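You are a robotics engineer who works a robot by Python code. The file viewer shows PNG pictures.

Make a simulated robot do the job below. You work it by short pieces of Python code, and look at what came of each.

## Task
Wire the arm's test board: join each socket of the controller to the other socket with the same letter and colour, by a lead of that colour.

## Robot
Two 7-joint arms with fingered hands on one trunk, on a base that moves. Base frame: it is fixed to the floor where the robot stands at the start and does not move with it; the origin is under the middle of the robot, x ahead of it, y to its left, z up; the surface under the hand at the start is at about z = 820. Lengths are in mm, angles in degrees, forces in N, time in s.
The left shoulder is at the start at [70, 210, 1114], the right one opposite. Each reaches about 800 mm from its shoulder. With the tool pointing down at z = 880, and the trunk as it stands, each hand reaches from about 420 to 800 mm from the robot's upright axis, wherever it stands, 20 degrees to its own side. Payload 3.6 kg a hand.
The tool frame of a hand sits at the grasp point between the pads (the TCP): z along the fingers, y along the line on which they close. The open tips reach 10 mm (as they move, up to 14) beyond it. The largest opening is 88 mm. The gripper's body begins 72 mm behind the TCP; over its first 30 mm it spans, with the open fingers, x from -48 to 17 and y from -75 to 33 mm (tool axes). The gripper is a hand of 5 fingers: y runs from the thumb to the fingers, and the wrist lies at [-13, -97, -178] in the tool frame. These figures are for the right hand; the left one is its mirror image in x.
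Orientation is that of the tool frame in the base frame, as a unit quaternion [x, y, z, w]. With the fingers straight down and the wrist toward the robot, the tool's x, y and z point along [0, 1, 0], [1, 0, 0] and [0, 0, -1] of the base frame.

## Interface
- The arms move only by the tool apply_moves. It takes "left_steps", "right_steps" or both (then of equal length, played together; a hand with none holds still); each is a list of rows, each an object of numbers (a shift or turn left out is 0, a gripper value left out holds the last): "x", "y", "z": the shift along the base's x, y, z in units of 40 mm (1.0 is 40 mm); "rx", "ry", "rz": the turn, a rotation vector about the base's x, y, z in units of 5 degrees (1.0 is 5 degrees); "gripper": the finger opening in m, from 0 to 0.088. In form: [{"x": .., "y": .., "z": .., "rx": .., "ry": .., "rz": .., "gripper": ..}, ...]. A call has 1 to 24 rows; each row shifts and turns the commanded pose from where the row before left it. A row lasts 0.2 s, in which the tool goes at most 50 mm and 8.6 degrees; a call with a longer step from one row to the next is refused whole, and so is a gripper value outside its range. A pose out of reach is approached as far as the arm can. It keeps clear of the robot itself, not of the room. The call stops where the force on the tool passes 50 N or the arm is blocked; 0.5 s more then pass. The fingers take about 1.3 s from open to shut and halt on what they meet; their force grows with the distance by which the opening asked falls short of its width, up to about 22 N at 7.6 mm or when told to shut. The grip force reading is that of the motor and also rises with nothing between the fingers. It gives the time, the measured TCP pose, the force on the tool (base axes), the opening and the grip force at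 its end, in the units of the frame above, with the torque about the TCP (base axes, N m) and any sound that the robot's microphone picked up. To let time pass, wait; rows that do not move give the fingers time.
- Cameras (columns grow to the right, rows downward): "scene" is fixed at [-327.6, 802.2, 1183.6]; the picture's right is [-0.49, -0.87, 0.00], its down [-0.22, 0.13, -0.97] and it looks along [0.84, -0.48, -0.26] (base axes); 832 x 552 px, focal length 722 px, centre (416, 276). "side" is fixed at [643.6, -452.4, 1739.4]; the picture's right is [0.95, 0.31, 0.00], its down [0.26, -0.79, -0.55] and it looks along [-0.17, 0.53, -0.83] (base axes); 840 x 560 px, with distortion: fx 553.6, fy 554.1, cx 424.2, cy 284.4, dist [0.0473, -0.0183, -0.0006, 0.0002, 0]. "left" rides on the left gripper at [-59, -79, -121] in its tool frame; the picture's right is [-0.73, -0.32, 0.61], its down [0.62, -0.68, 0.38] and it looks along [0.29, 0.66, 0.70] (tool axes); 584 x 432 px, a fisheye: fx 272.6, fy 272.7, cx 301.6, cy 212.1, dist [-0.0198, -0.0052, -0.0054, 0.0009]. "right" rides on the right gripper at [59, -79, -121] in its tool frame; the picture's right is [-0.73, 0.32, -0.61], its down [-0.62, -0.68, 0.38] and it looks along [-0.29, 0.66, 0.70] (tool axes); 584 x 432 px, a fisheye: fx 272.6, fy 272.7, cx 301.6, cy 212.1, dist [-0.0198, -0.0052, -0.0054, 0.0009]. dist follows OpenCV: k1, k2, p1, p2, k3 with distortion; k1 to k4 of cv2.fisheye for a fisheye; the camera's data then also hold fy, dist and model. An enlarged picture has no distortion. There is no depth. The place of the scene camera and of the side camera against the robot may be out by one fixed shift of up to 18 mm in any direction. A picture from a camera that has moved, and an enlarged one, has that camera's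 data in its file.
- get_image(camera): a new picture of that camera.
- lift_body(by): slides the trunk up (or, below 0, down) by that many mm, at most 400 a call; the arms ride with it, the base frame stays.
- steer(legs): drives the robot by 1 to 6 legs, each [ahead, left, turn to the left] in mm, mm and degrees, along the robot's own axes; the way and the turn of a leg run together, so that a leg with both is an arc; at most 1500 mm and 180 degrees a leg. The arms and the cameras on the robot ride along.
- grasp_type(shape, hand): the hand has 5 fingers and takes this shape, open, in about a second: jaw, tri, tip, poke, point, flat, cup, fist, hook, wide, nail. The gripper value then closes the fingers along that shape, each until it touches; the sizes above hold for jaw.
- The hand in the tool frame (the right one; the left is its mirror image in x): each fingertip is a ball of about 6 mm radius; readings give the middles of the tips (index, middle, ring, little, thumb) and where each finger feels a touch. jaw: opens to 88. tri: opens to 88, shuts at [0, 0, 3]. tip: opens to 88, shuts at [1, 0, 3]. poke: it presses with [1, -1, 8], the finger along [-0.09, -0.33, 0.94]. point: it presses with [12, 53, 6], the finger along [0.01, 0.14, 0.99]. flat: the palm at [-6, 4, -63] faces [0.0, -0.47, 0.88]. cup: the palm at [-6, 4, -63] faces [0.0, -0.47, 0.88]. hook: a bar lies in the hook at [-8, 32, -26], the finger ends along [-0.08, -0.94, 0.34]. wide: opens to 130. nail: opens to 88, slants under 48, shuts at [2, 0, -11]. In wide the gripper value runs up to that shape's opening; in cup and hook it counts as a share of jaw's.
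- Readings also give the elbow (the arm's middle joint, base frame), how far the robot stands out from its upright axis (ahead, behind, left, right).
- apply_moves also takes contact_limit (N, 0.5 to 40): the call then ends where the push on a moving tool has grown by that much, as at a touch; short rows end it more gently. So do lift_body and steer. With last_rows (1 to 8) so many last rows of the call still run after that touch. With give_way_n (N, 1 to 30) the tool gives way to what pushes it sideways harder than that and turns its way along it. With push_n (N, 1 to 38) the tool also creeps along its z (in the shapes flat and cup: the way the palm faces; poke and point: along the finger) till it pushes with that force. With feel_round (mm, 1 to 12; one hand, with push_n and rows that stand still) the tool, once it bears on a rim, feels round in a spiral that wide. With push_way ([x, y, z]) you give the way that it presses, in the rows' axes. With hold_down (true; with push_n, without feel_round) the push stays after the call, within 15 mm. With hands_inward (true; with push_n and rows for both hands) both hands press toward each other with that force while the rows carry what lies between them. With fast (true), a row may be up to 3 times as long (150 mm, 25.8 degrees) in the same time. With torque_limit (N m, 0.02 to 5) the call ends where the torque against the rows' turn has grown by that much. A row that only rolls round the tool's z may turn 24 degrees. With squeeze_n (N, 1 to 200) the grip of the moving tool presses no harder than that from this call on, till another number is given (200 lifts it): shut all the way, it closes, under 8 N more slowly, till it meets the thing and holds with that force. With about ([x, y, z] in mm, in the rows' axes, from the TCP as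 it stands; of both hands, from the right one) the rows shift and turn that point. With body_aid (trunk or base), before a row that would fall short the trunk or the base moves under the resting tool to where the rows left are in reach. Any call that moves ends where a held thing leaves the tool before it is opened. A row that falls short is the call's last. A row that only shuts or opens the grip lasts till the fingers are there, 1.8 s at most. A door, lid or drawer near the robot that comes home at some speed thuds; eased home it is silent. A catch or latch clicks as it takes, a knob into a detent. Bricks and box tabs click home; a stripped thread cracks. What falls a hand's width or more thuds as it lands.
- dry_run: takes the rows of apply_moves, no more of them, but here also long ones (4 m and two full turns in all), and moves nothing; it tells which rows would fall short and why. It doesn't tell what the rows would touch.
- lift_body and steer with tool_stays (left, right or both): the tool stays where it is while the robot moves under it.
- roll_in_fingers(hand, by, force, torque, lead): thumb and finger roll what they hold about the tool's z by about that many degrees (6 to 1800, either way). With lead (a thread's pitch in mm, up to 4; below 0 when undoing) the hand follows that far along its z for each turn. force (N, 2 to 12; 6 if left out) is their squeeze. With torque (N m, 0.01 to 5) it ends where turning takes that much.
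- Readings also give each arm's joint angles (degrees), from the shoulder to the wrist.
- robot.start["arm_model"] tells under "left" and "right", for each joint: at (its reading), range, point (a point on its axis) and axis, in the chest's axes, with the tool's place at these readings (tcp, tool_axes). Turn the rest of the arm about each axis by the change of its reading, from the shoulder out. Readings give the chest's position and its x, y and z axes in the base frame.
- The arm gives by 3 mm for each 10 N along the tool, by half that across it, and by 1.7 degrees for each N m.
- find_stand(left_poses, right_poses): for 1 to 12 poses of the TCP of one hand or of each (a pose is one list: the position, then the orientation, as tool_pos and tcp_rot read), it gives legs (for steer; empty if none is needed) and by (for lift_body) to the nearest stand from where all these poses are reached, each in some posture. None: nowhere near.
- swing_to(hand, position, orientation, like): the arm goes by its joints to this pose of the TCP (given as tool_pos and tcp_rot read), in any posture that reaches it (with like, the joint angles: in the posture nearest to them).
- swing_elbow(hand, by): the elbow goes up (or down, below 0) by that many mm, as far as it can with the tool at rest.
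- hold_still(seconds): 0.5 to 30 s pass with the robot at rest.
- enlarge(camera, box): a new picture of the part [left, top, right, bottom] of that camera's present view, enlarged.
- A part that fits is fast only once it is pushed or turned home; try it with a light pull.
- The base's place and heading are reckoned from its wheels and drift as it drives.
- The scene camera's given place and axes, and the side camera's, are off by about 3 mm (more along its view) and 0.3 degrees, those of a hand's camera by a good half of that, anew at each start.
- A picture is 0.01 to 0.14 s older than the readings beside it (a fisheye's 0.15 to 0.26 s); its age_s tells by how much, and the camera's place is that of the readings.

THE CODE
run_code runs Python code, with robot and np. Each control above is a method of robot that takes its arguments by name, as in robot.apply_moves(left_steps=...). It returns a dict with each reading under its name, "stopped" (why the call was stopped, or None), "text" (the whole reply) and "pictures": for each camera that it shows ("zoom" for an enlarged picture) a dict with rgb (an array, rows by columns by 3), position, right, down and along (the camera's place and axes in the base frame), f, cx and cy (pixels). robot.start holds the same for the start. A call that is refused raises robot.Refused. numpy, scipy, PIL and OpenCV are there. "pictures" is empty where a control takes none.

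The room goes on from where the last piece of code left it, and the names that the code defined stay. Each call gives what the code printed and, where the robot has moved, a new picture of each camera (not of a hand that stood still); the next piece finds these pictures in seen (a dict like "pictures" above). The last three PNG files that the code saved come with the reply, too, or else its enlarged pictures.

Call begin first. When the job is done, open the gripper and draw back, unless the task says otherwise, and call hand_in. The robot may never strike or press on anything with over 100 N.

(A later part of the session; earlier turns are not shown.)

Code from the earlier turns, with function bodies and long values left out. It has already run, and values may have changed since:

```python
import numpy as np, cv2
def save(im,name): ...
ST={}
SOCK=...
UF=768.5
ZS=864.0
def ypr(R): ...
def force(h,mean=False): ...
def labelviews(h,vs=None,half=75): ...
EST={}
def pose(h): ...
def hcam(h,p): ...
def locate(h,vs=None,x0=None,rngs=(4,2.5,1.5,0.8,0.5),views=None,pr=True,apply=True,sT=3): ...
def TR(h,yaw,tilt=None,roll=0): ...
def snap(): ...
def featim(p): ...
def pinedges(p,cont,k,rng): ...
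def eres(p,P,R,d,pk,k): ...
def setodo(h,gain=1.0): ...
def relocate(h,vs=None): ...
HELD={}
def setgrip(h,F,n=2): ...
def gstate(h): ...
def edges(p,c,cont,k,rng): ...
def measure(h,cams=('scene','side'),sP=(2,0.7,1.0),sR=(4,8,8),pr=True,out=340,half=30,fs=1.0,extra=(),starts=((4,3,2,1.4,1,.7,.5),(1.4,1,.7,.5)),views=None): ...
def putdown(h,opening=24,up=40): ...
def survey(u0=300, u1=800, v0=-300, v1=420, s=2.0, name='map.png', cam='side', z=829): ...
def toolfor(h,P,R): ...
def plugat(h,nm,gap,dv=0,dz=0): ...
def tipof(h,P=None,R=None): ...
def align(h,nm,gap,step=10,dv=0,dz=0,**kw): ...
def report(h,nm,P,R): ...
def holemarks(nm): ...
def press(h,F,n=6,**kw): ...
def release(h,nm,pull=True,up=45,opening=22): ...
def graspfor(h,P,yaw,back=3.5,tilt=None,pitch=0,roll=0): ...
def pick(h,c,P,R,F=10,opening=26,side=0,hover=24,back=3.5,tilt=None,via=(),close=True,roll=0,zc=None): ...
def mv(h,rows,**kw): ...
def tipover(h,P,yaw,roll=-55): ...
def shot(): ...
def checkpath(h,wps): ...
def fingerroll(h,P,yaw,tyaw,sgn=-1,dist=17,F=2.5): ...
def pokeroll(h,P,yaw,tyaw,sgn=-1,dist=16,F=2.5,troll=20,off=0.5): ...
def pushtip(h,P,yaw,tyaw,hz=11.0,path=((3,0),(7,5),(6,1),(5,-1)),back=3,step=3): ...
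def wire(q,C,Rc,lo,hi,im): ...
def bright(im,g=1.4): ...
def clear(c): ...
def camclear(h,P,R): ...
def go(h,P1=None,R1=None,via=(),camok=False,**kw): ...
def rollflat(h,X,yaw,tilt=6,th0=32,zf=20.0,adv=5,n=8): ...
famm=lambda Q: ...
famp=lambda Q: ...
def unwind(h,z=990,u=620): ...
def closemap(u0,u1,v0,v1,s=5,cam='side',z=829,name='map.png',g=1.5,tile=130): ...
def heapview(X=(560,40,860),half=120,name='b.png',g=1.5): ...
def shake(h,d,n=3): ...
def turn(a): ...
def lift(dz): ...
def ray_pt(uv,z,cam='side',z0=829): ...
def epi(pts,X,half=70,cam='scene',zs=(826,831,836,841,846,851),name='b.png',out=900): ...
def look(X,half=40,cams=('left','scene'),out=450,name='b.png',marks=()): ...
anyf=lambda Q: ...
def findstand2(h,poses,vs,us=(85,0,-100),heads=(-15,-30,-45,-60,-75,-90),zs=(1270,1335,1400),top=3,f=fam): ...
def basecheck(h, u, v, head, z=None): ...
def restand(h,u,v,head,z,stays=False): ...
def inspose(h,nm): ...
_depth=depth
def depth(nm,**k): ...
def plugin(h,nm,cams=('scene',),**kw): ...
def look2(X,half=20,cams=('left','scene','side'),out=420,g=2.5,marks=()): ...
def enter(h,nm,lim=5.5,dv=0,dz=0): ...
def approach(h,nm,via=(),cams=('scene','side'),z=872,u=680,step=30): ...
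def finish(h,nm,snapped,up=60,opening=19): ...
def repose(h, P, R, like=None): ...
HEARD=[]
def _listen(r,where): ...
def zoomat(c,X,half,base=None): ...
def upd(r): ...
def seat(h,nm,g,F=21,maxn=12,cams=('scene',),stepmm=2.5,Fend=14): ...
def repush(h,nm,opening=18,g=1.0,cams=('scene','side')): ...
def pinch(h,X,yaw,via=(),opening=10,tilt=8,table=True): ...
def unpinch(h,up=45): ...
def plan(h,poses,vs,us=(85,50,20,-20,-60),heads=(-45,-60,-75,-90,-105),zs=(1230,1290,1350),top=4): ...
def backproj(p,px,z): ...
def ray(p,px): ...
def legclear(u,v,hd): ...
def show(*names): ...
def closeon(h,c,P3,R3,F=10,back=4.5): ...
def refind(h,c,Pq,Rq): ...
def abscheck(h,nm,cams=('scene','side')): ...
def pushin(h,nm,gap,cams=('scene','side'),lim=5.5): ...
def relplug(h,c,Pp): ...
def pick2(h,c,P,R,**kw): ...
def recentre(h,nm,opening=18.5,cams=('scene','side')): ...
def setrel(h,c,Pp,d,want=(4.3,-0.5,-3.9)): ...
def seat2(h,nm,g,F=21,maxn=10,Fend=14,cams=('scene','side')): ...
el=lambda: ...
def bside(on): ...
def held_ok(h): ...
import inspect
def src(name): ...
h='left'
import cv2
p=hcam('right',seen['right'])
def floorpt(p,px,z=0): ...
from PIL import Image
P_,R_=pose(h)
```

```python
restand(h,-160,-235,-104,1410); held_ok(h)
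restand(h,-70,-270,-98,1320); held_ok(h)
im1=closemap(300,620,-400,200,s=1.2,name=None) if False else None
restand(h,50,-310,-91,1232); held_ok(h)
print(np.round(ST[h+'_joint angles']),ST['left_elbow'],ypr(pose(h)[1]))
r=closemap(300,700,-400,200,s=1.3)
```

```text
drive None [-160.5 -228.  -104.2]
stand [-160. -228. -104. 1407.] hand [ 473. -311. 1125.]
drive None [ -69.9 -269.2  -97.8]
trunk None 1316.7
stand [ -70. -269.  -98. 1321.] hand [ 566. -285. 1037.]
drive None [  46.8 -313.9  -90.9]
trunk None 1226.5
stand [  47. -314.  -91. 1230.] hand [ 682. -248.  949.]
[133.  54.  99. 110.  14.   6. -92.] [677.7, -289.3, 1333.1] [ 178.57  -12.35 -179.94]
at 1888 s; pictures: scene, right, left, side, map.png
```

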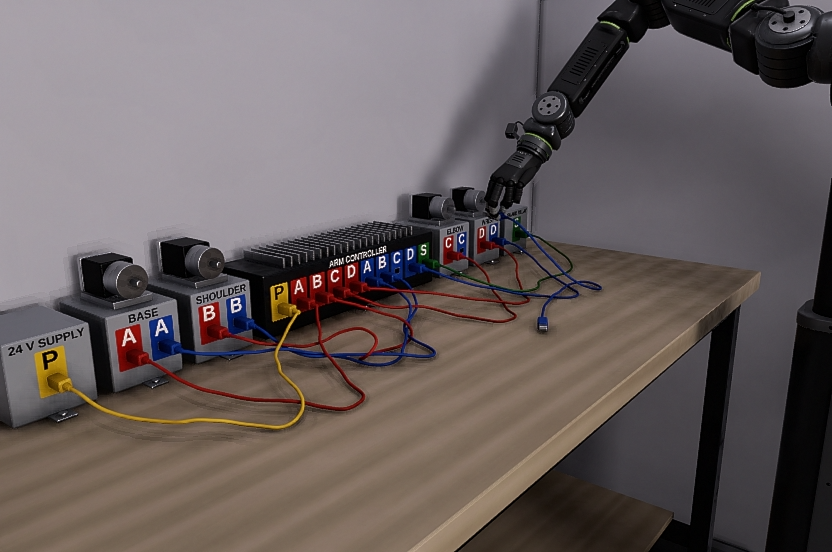

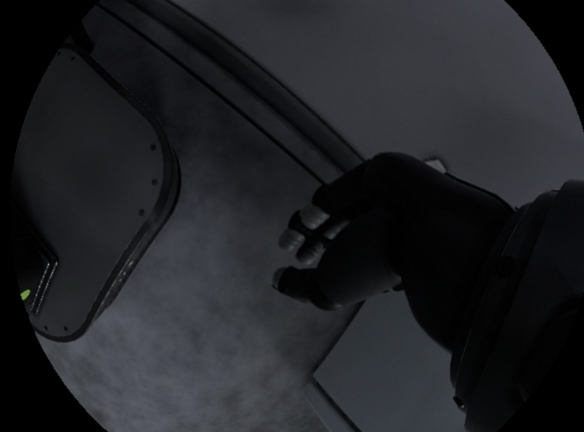

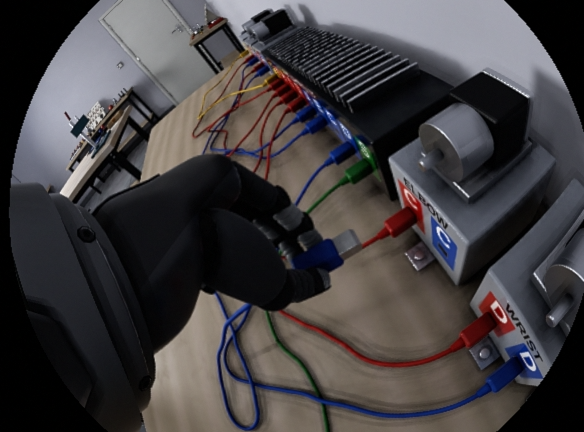

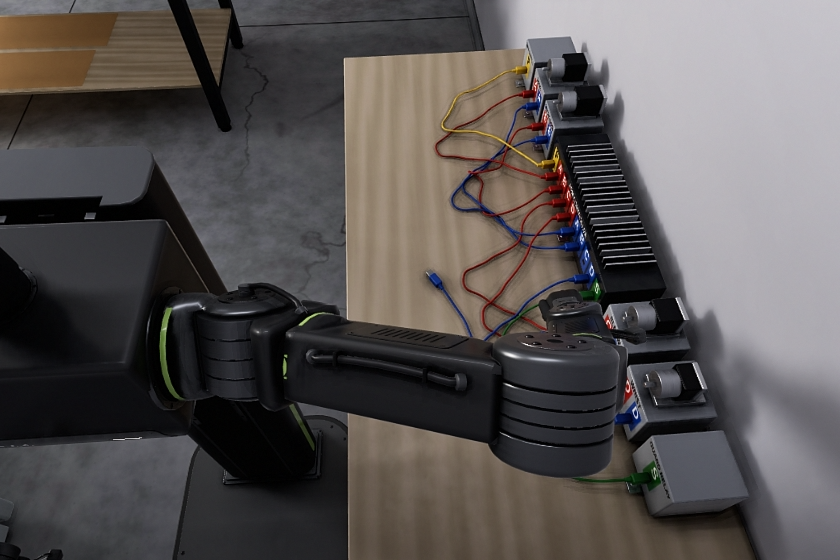

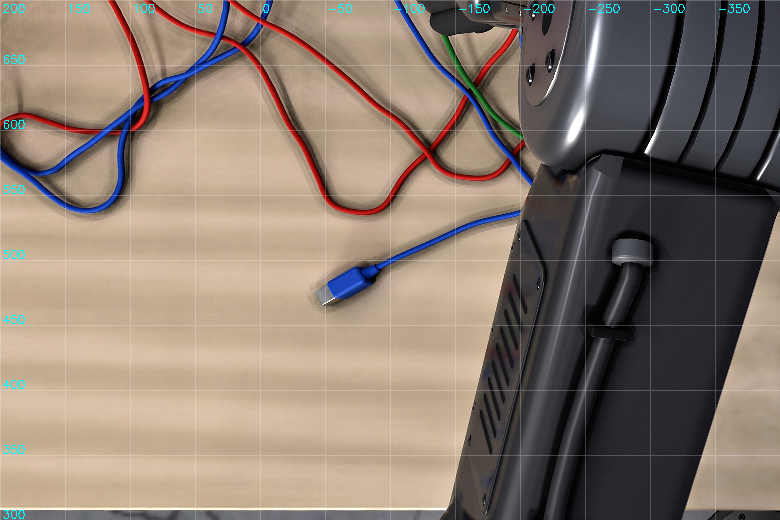

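```python
go(h,[668,-272,925],TR(h,0),step=15,q=True); held_ok(h)
relocate(h)
approach(h,'dCb',z=882,step=10,cams=('scene',)); held_ok(h)
```

```text
locate [ 0.39 -2.79 -0.43  0.05  0.14 -0.24] {'n': 45, 'tot': 194, 'med': 0.026, 'labs': ['dCb', 'dCr', 'dDb', 'dDr'], 'sd': array([0.2 , 0.29, 0.44, 0.2 , 0.13, 0.09])}
locate [-0.7   0.88 -0.8   0.06  0.12 -0.15] {'n': 38, 'tot': 172, 'med': 0.025, 'labs': ['dCb', 'dCr', 'dDb', 'dDr'], 'sd': array([0.16, 0.18, 0.36, 0.19, 0.14, 0.1 ])}
RELOCATE FAILED
held [ 682.8 -272.1  877.5] [-2.8  2.  -2.2] | in hand [ 3.6 -1.1 -3.6] [-2.6  2.2 -2.3] [(0, 80, 36, 118), (1, 66, 33, 140)] sd [0.1 0.3 0.5 1.  0.2 0.3] [-5.5 -0. ]
locate [ 0.65  0.59  0.24  0.02 -0.01 -0.12] {'n': 20, 'tot': 198, 'med': 0.076, 'labs': ['cDb', 'cS', 'dCb', 'dDb', 'dDr'], 'sd': array([0.2 , 0.34, 1.26, 0.24, 0.2 , 0.1 ])}
held [ 709.3 -271.9  864.4] [-0.5 -1.4  0.8] | in hand [ 3.2 -1.1 -3.3] [-3.2  0.8 -1.5] [(0, 80, 36, 118), (1, 71, 22, 141)] sd [0.1 0.3 0.5 1.  0.2 0.3] [-5.3  0.1]
   tip - socket [-32.51  -0.44  -0.25] ypr [-0.5 -1.4  0.8]
q [102  59 125  93  16  16 -78] F [ 0.5 -0.1 -0.9]
at 1893 s; pictures: scene, left, side, appr.png
```

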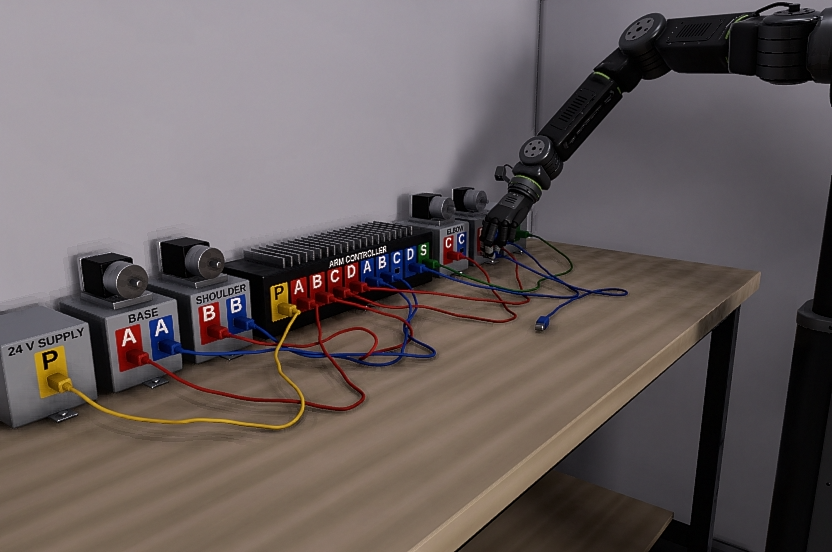

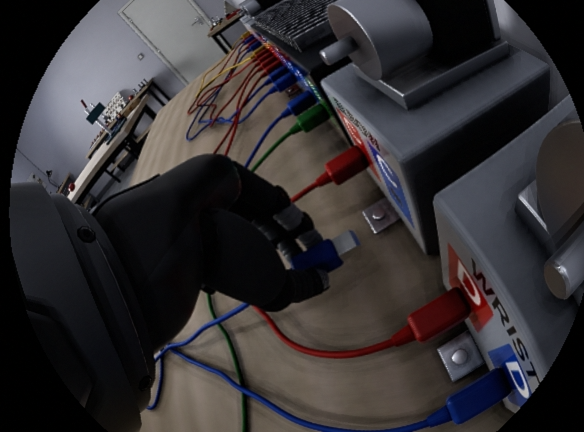

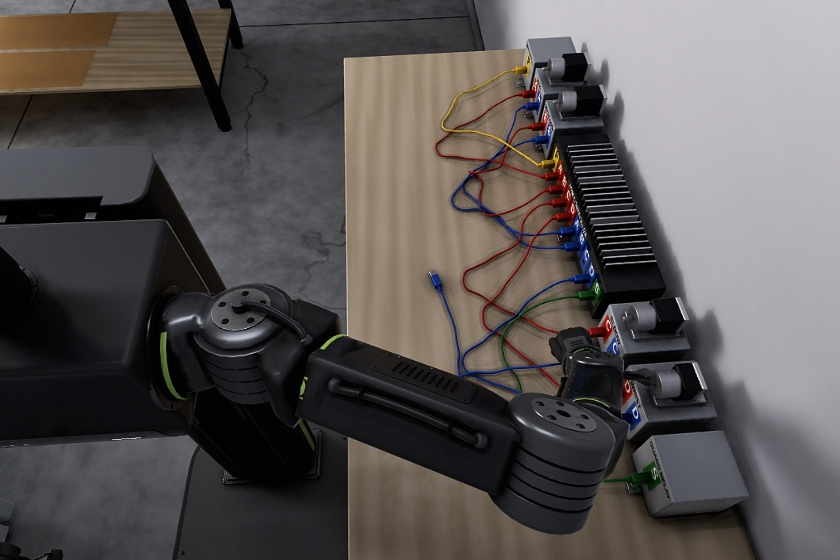

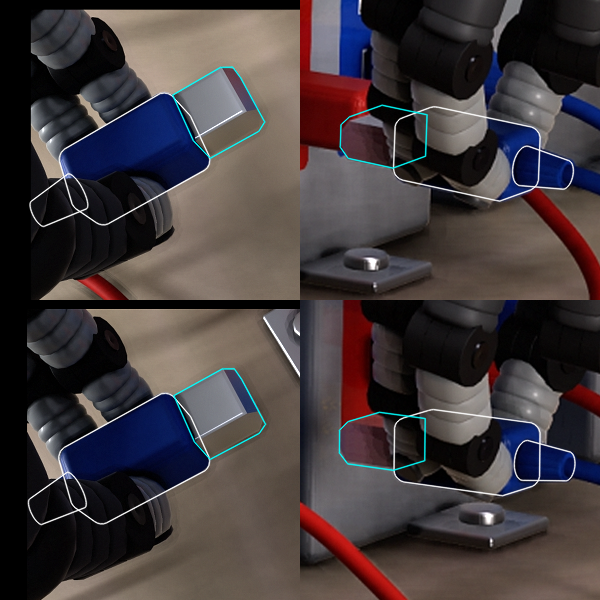

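```python
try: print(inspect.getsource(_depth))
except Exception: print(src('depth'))
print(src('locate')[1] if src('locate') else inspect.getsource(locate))
for nm in ['dCr','dDr','cS']:
    g,im=depth(nm,cams=('scene',),g0=(0,1.5,3),out=260); print()
a=look2([UF,-271.7,ZS],half=30,cams=('left','scene'),out=450,g=1.8,marks=[np.array([UF,-271.7,ZS])])
b=look2([UF-12,-342.7,ZS],half=30,cams=('left','side'),out=450,g=1.8,marks=[np.array([UF,-342.7,ZS])])
save(np.vstack([a,b]),'chk.png')
```

```text
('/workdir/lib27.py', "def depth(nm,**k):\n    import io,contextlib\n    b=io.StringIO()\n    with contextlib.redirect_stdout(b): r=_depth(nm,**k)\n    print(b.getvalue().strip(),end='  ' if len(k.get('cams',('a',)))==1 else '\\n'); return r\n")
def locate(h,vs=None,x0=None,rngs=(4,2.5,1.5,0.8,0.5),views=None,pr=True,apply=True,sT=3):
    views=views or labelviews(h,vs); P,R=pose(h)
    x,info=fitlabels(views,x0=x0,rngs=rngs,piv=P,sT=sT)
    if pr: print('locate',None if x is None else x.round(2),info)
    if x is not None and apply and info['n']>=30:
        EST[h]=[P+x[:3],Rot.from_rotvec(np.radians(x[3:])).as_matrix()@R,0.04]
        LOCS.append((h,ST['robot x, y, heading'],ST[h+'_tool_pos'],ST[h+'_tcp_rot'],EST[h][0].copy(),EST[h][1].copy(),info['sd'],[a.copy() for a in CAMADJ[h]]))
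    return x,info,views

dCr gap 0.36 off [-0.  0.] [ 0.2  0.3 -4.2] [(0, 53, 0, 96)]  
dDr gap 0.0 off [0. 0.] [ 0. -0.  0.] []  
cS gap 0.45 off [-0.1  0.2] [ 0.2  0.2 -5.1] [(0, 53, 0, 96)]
at 1893 s; pictures: chk.png
```

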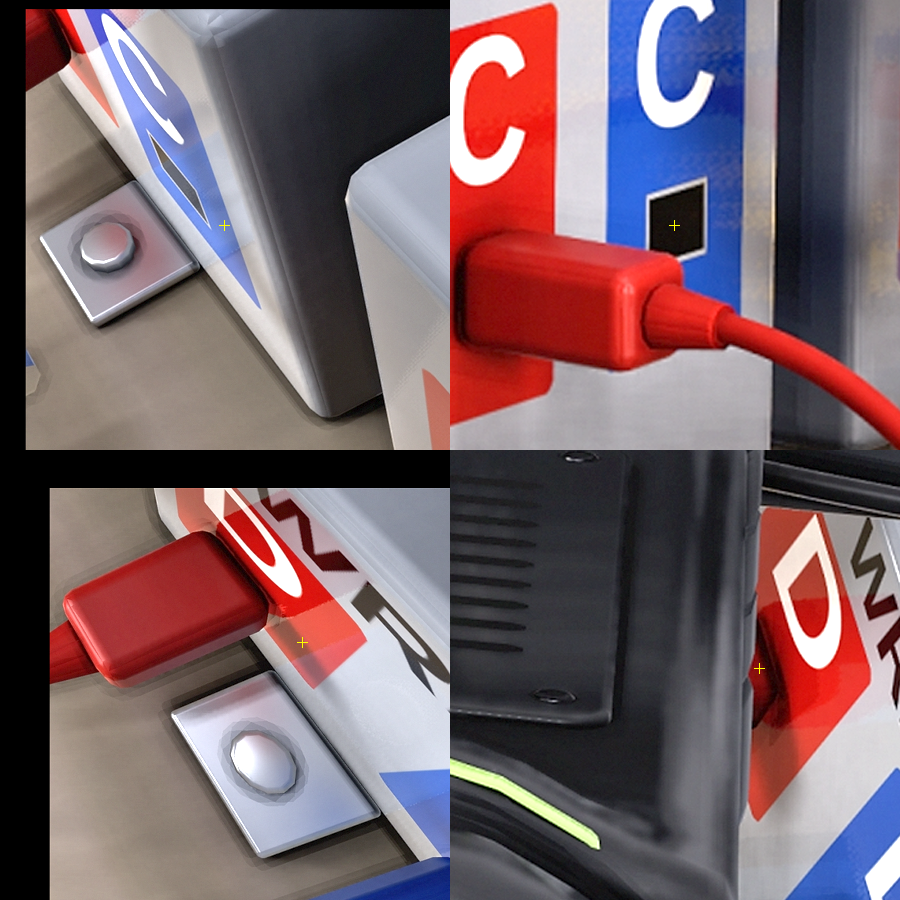

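```python
views=labelviews(h,None); best=None
for dv in (-16,-12,-8,-4):
  for dz in (-3,0,3):
    x,info,_=locate(h,x0=np.array([0,dv,dz,0,0,0.]),rngs=(4,2.5,1.5,0.8,0.5),views=views,pr=False,apply=False,sT=12)
    if x is not None:
        print(dv,dz,x.round(1),info['n'],info['tot'])
        if best is None or info['n']>best[1]['n']: best=(x,info)
print(best)
```

```text
-16 -3 [  0.5 -11.5   1.2   0.   -0.   -0.1] 67 198
-16 0 [  0.5 -11.5   1.2   0.   -0.   -0.1] 67 198
-16 3 [  0.5 -11.5   1.2   0.   -0.   -0.1] 67 198
-12 -3 [  0.5 -11.5   1.2   0.   -0.   -0.1] 67 198
-12 0 [  0.5 -11.5   1.2   0.   -0.   -0.1] 67 198
-12 3 [  0.5 -11.5   1.2   0.   -0.   -0.1] 67 198
-8 -3 [  0.5 -11.5   1.2   0.   -0.   -0.1] 69 198
-8 0 [  0.6 -10.9   0.4   0.    0.   -0.1] 61 199
-8 3 [  0.5 -11.5   1.2   0.   -0.   -0.1] 67 198
-4 -3 [  0.5 -11.5   1.2   0.   -0.   -0.1] 67 198
-4 0 [  0.5 -11.5   1.2   0.   -0.   -0.1] 67 198
-4 3 [  0.5 -11.5   1.2   0.   -0.   -0.1] 67 198
(array([  0.46, -11.5 ,   1.19,   0.03,  -0.04,  -0.13]), {'n': 69, 'tot': 198, 'med': 0.043, 'labs': ['cDb', 'dCb', 'dCr', 'dDb', 'dDr'], 'sd': array([0.07, 0.09, 0.38, 0.17, 0.12, 0.04])})
at 1893 s; pictures: 3524_zoom.png, 3525_zoom.png
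```

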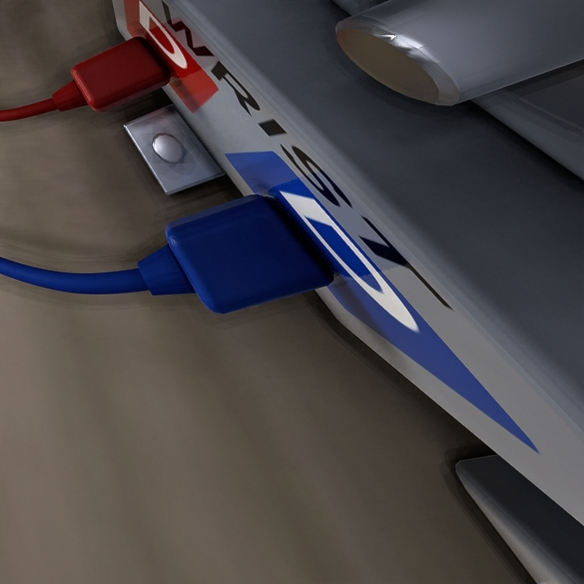

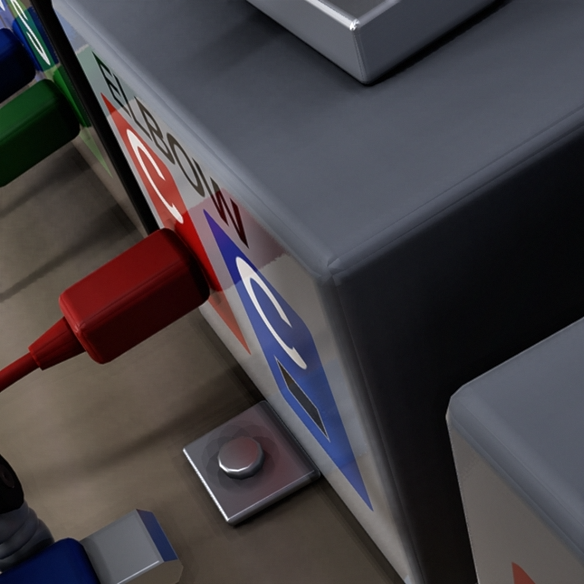

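```python
x,info,_=locate(h,x0=best[0],rngs=(2.5,1.5,0.8,0.5),views=views,sT=12); setodo(h)
print(pose(h)[0])
align(h,'dCb',30); locate(h)
P,R,i2=measure(h,cams=('scene',),out=300); report(h,'dCb',P,R); HELD[h]['ih0']=HELD[h]['ih']
a=look2([UF,-271.7,ZS],half=30,cams=('left','scene'),out=300,g=1.8,marks=[np.array([UF,-271.7,ZS])])
save(np.vstack([i2['im'],a]),'chk.png')
```

```text
locate [  0.47 -11.49   1.2    0.04  -0.05  -0.13] {'n': 67, 'tot': 198, 'med': 0.036, 'labs': ['cDb', 'dCb', 'dCr', 'dDb', 'dDr'], 'sd': array([0.07, 0.09, 0.38, 0.17, 0.12, 0.04])}
[ 706.6  -282.61  869.04]
locate [ 0.18 -0.01 -0.47  0.05 -0.06  0.16] {'n': 64, 'tot': 179, 'med': 0.058, 'labs': ['dCb', 'dCr', 'dDb', 'dDr'], 'sd': array([0.08, 0.12, 0.43, 0.21, 0.13, 0.06])}
held [ 712.2 -271.   862.5] [ 0.8 -0.  -0.2] | in hand [ 3.4 -0.4 -4.4] [-2.6  0.6 -1.7] [(0, 96, 52, 120), (1, 59, 19, 140)] sd [0.1 0.3 0.4 1.1 0.2 0.3] [ 0.1 -1.5]
   tip - socket [-29.61   1.02  -1.56] ypr [ 0.8 -0.  -0.2]
at 1894 s; pictures: scene, left, side, chk.png
```

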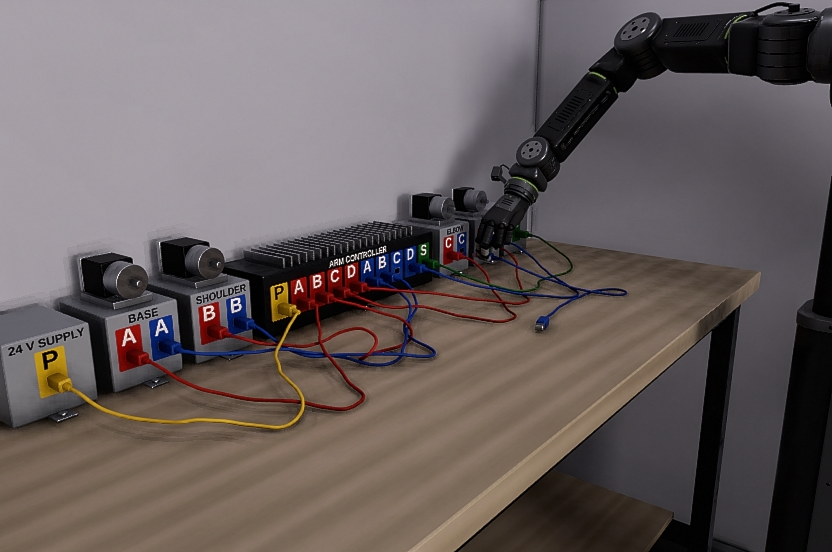

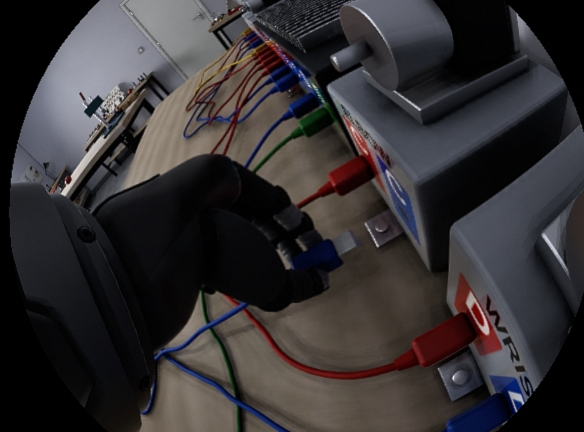

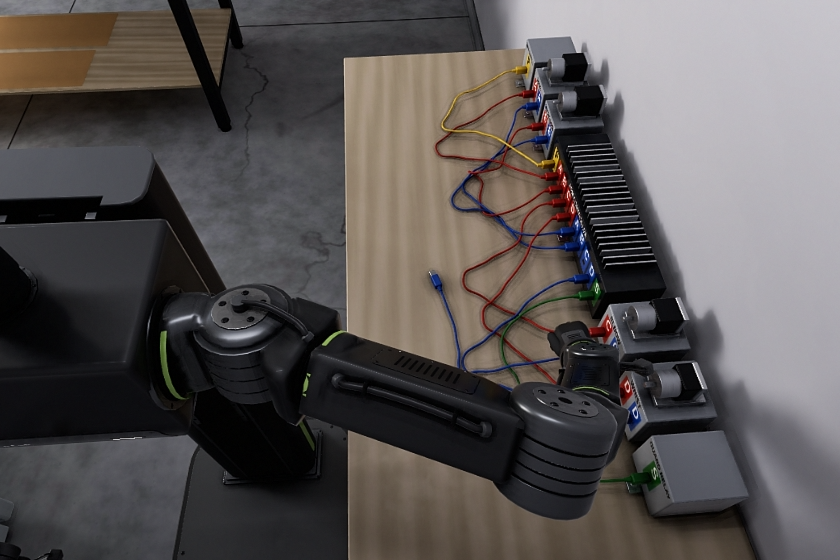

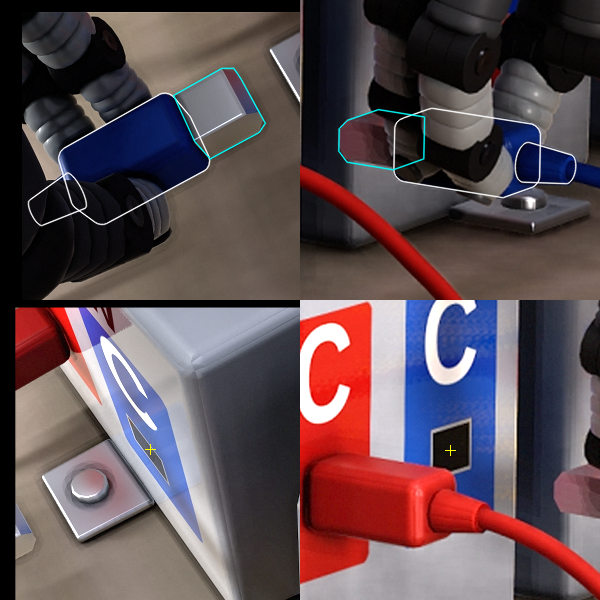

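```python
ih_keep=HELD[h]['ih']
P,R,i3=measure(h,cams=('scene',),out=400,fs=0.05,sP=(2,2,2.5)); report(h,'dCb',P,R)
HELD[h]['ih']=ih_keep
vw=labelviews(h,None)
for dz in (-2.5,0,2.5):
    x,info,_=locate(h,x0=np.array([0,-dz*0.6,dz,0,0,0.]),rngs=(1.5,0.8,0.5),views=vw,pr=True,apply=False,sT=12)
save(i3['im'],'chk.png')
```

```text
held [ 712.  -270.2  861.2] [-0.   1.  -2.9] | in hand [ 3.3  0.4 -5.6] [-3.4  1.7 -4.4] [(0, 97, 55, 118), (1, 54, 20, 140)] sd [0.1 0.1 0.1 1.1 0.3 0.3] [-0. -0.]
   tip - socket [-29.78   1.49  -2.3 ] ypr [-0.   1.  -2.9]
locate [ 0.02 -0.06 -0.13  0.09  0.    0.03] {'n': 68, 'tot': 179, 'med': 0.057, 'labs': ['dCb', 'dCr', 'dDb', 'dDr'], 'sd': array([0.08, 0.16, 0.5 , 0.21, 0.12, 0.06])}
locate [ 0.01 -0.05 -0.09  0.09 -0.    0.03] {'n': 68, 'tot': 179, 'med': 0.058, 'labs': ['dCb', 'dCr', 'dDb', 'dDr'], 'sd': array([0.08, 0.16, 0.5 , 0.21, 0.12, 0.06])}
locate [-0.06 -0.75  0.15  0.1  -0.03  0.05] {'n': 66, 'tot': 179, 'med': 0.029, 'labs': ['dCb', 'dCr', 'dDb', 'dDr'], 'sd': array([0.07, 0.1 , 0.4 , 0.18, 0.12, 0.04])}
at 1894 s; pictures: chk.png
```

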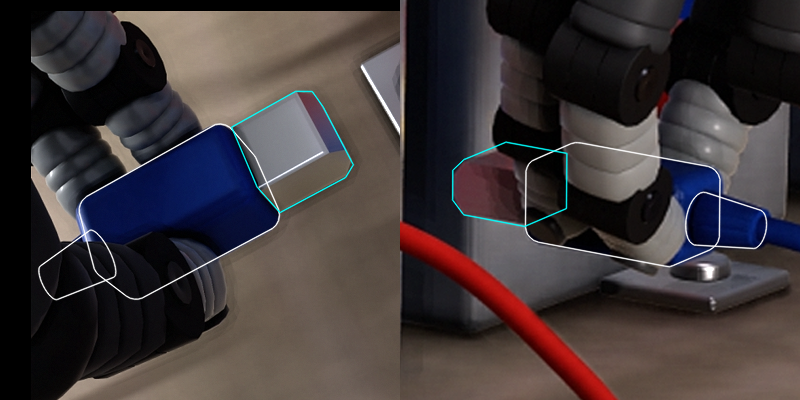

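```python
EST[h][0]=EST[h][0]+np.array([0,0.8,-1.3]); setodo(h)
align(h,'dCb',10,step=6,contact_limit=3,camok=True)
P,R,i3=measure(h,cams=('scene',),out=400,extra=holemarks('dCb')); report(h,'dCb',P,R); held_ok(h)
save(i3['im'],'chk.png'); print(force(h))
```

```text
held [ 731.6 -271.3  863.5] [-0.2  0.5  0.5] | in hand [ 3.2 -0.1 -4.8] [-2.8  1.  -1.2] [(0, 100, 56, 119), (1, 67, 36, 140)] sd [0.1 0.3 0.4 1.1 0.2 0.3] [ 0.1 -0.6]
   tip - socket [-10.15   0.3   -0.24] ypr [-0.2  0.5  0.5]
[ 0.37 -0.15 -0.7 ]
at 1895 s; pictures: scene, left, side, chk.png
```

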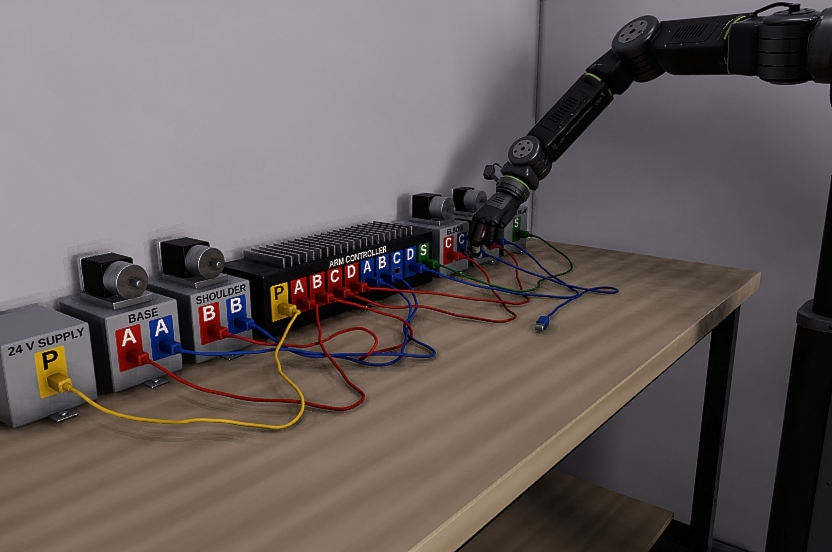

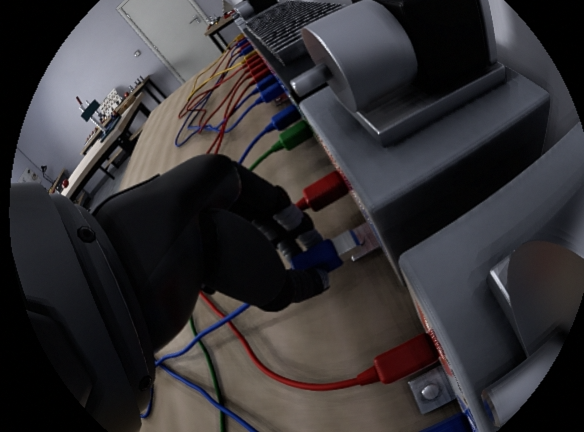

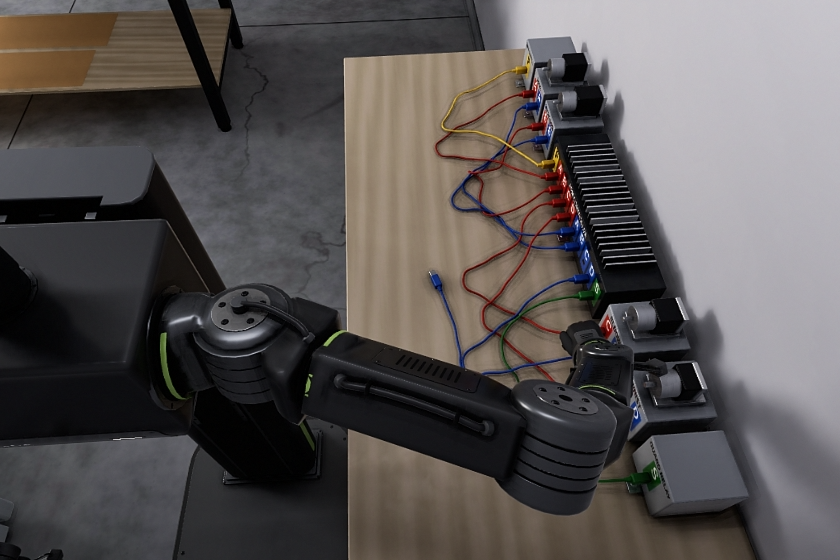

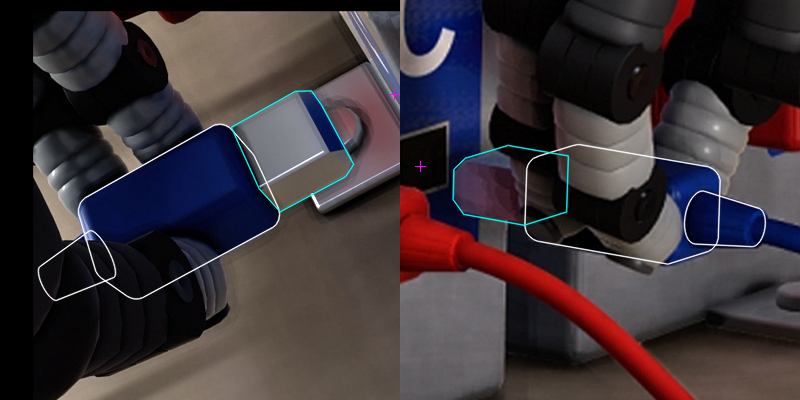

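```python
EST[h][0]=EST[h][0]+np.array([0,0.3,-0.5]); HELD[h]['ih0']=HELD[h]['ih']
g=enter(h,'dCb'); print(g); gstate(h)
```

```text
tip - socket [-2.84 -0.23  0.33] ypr [-0.5  0.9 -2.1]
STOPPED: stopped in row 19 (left hand): touch
moved [11.3  1.2  1.3] F [-3.5  0.9 -0.3]
dCb gap 6.29 off [ 0.1 -0.2] [ 0.1  0.8 -1.1] [(0, 39, 0, 85)]  6.288725416909301
t 1900.6 w 7.5 F 10.4 [[-5.7, 9.5, 4.1], [7.3, 10.7, 3.8], [0.9, -12.3, 2.6]] ['[[-6.1, 6.3, 3.6], [8.1, 7.3, 3.2], -, -, [0.7, -7.9, 3.4]]']
at 1901 s; pictures: scene, left, side, held.png
```

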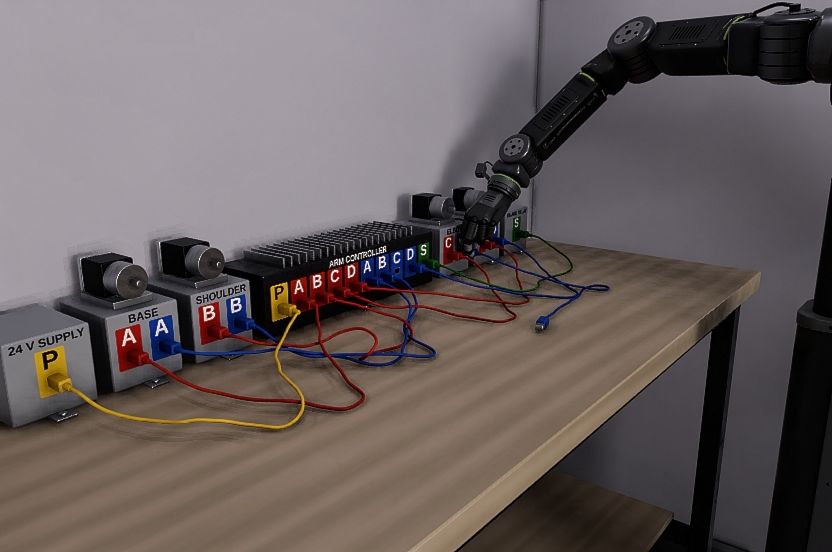

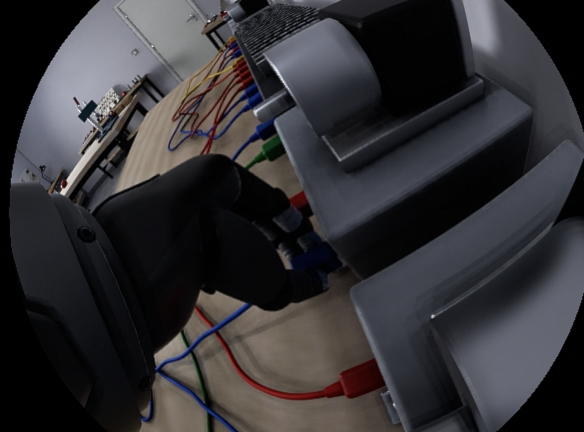

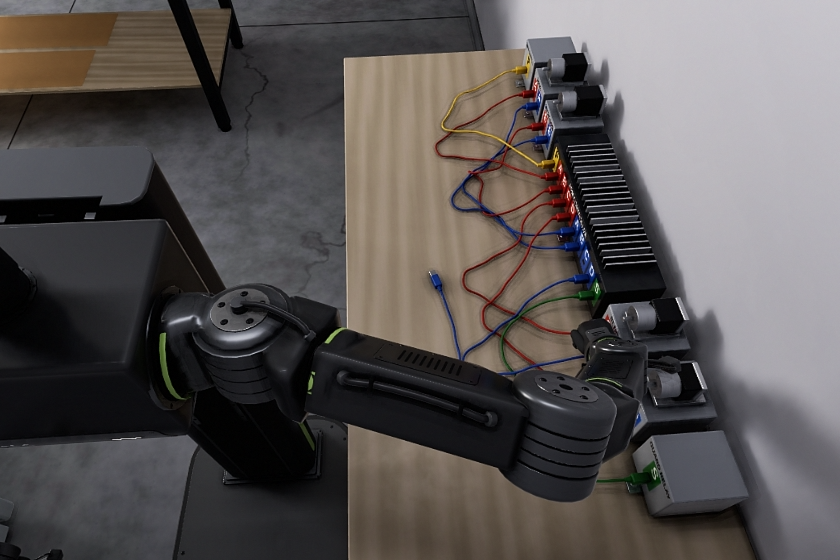

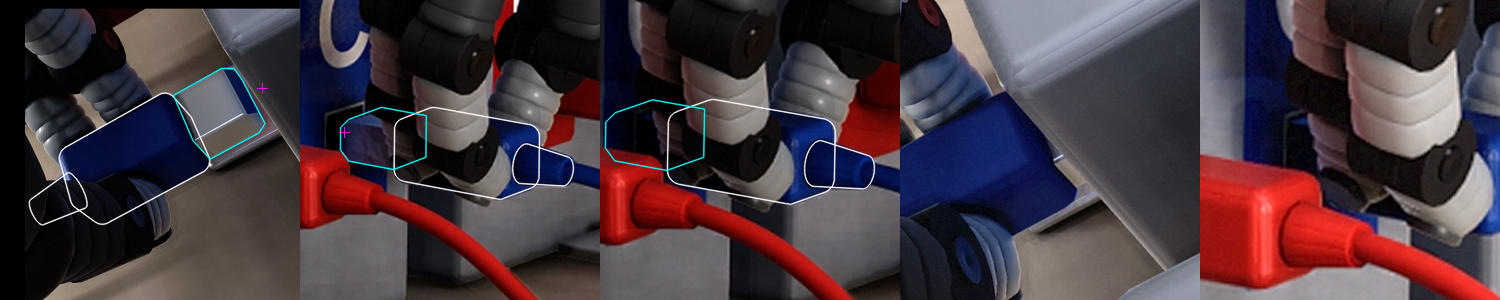

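```python
g,sn=seat2(h,'dCb',g,cams=('scene',)); print(g,sn,HEARD[-2:]); gstate(h); print(force(h))
```

```text
dCb gap 5.94 off [-0.   0.1] [ 0.3  0.3 -1.2] [(0, 46, 0, 86)]     F [-5.9  0.2  0.6]
dCb gap 5.25 off [-0.   0.1] [ 0.2  0.1 -0.9] [(0, 43, 0, 86)]     F [-8.5  0.2 -0.1]
dCb gap 5.8 off [-0.   0.1] [ 0.5 -0.2 -1. ] [(0, 42, 0, 86)]     F [-6.1  0.7  0.4]
dCb gap 5.26 off [-0.1  0.5] [ 0.7 -1.1 -0.7] [(0, 40, 0, 86)]     F [-9.7 -0.1 -0.4]
dCb gap 4.99 off [-0.2  0.7] [ 1.  -2.6 -0.4] [(0, 23, 0, 86)]     F [-11.8  -0.8   0.3]
dCb gap 3.2 off [-0.2  0.6] [ 0.9 -2.3 -0.7] [(0, 29, 0, 86)]     F [-11.9  -0.    0. ]
  >> heard: snap
dCb gap 1.82 off [-0.2  0.6] [ 0.9 -2.  -0.7] [(0, 29, 0, 86)]     F [-11.9  -0.8  -0.3]
dCb gap 1.4 off [-0.2  0.6] [ 0.8 -1.4 -0.8] [(0, 33, 0, 86)]     F [-14.7  -1.1   0.5]
1.395990142214032 True [(1789.4, 'move', 'heard: snap'), (1909.0, 'move', 'heard: snap')]
t 1909.9 w 6.8 F 21.1 [[-3.9, 9.7, 4.0], [8.2, 10.0, 3.4], [2.0, -11.2, 2.5]] ['[[-4.3, 6.7, 3.1], [8.3, 6.9, 3.5], -, -, [2.6, -8.4, 2.9]]']
[-14.72  -1.09   0.5 ]
at 1910 s; pictures: scene, left, side, seat.png
```

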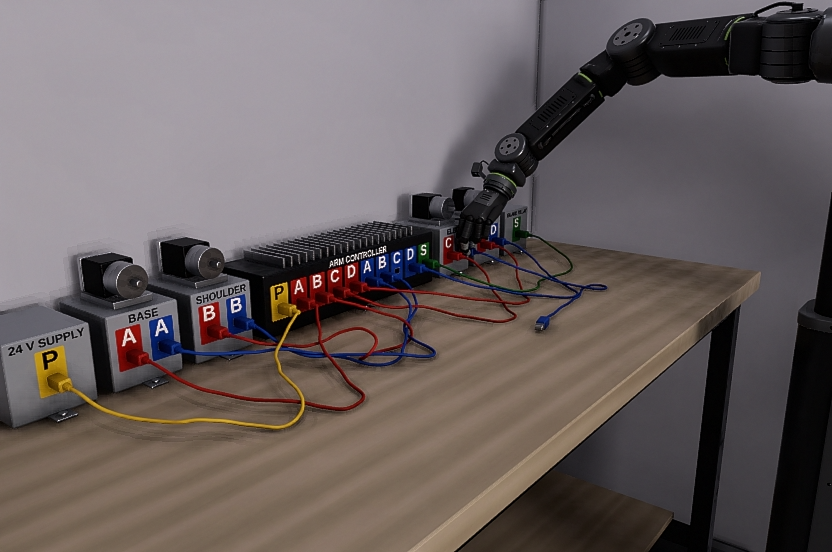

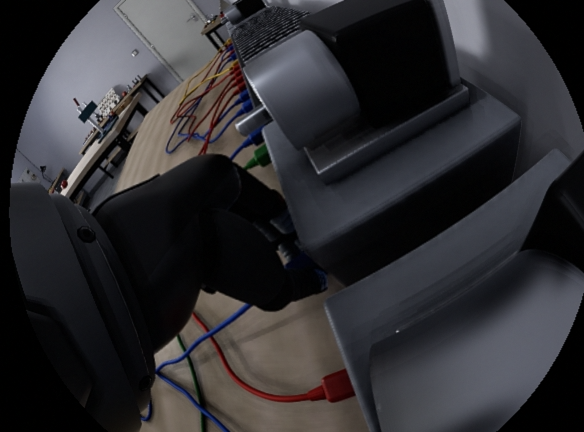

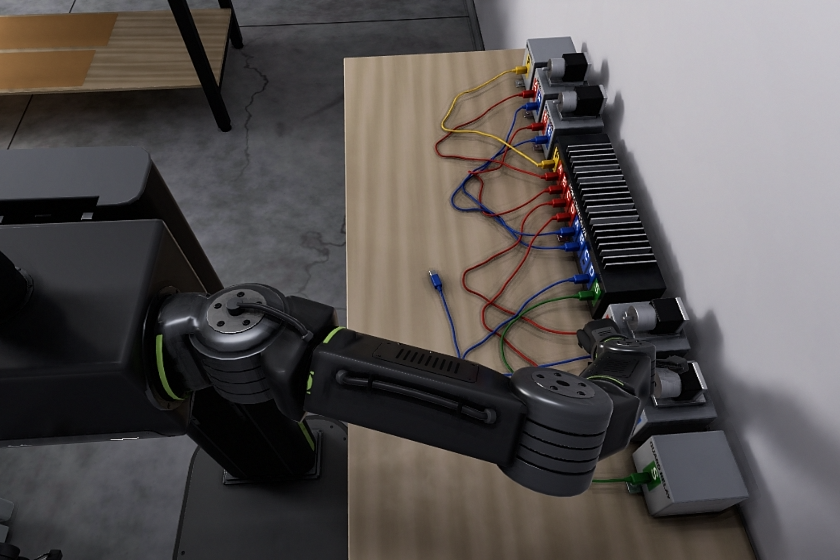

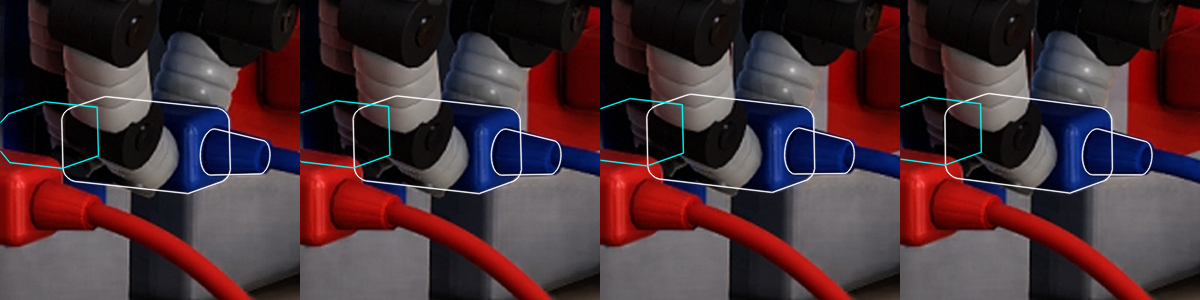

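```python
g=finish(h,'dCb',sn); print(g,pose(h)[0])
go(h,[640,-280,945],TR(h,0),step=20,q=True)
g,im=depth('dCb',cams=('scene',),g0=(0,1.5,3),out=400); save(im,'done.png')
```

```text
dCb gap 1.59 off [-0.1  0.4] [ 0.5 -0.5 -1.8] [(0, 56, 0, 87)]
1.587574934840518 [ 694.57 -271.27  932.12]
dCb gap 1.61 off [-0.1  0.4] [ 0.5 -0.4 -1.7] [(0, 57, 0, 87)]
at 1918 s; pictures: scene, left, side, done.png
```

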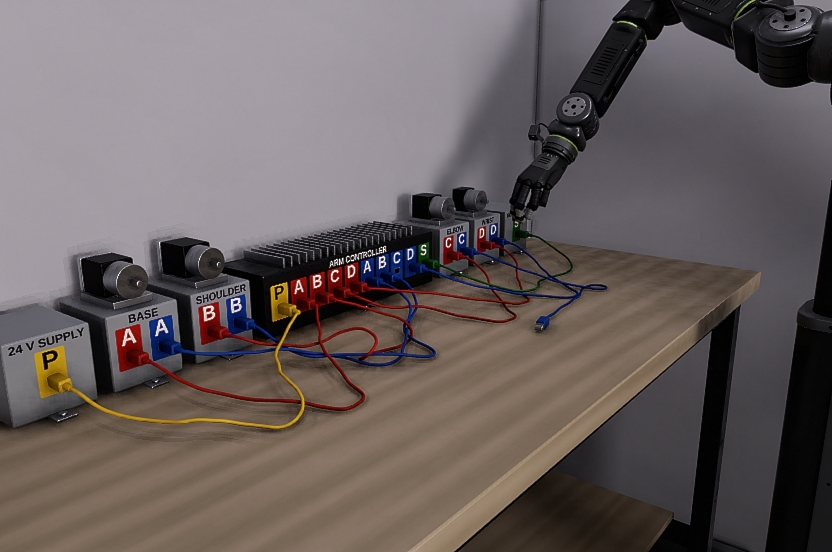

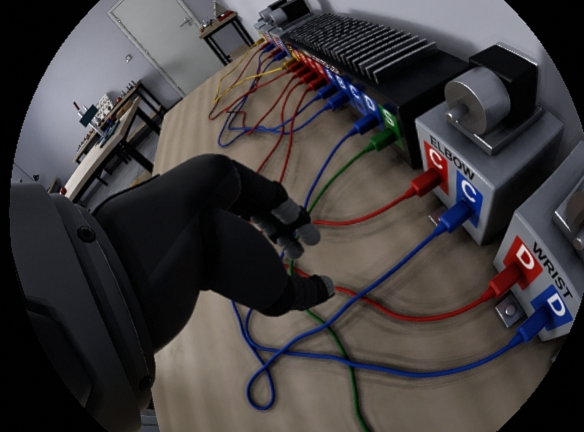

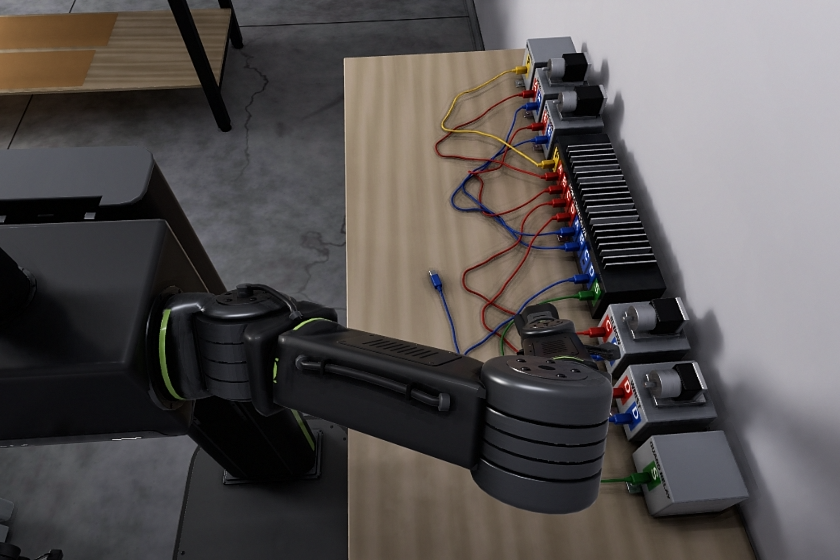

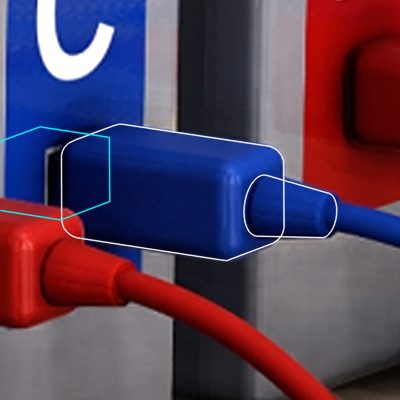

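```python
nm='dCb'; v=SOCK[nm][0]
go(h,[685,v,900],TR(h,0),q=True); x,info,_=locate(h,rngs=(2.5,1.5,.8,.5))
Pp=np.array([UF-1.6-13.7,v,ZS])
d=relplug(h,'b',Pp); print('plug by hand cam',(pose(h)[0]+d-Pp).round(1))
G=Pp+np.array([-6.0,0.4,4.2])
go(h,G+[-8,0,22],TR(h,0),step=12,q=True,camok=True)
d=relplug(h,'b',Pp); print('plug by hand cam',(pose(h)[0]+d-Pp).round(1)); gstate(h)
```

```text
locate [ 1.32 -1.64 -0.14  0.06  0.32 -0.14] {'n': 84, 'tot': 226, 'med': 0.038, 'labs': ['cS', 'dCb', 'dCr', 'dDb', 'dDr'], 'sd': array([0.1 , 0.12, 0.24, 0.12, 0.18, 0.05])}
plug rel hand [ 66.8   0.2 -33.1] [3.1 0.7 0.1] [(0, 73, 0, 92)] [-0.7  0.1 -0.1]
plug by hand cam [ 0.6 -1.5  2.4]
plug rel hand [ 15.   -2.1 -24.7] [ 2.8  0.9 -0.3] [(0, 68, 0, 69)] [-0.7  0.3  0.3]
plug by hand cam [ 1.  -1.7  1.6]
t 1920.9 w 18.0 F 0.0 [[-7.6, 15.8, 3.9], [7.3, 16.1, 2.4], [-1.0, -16.8, 2.2]] []
at 1921 s; pictures: scene, left, side, fit.png
```

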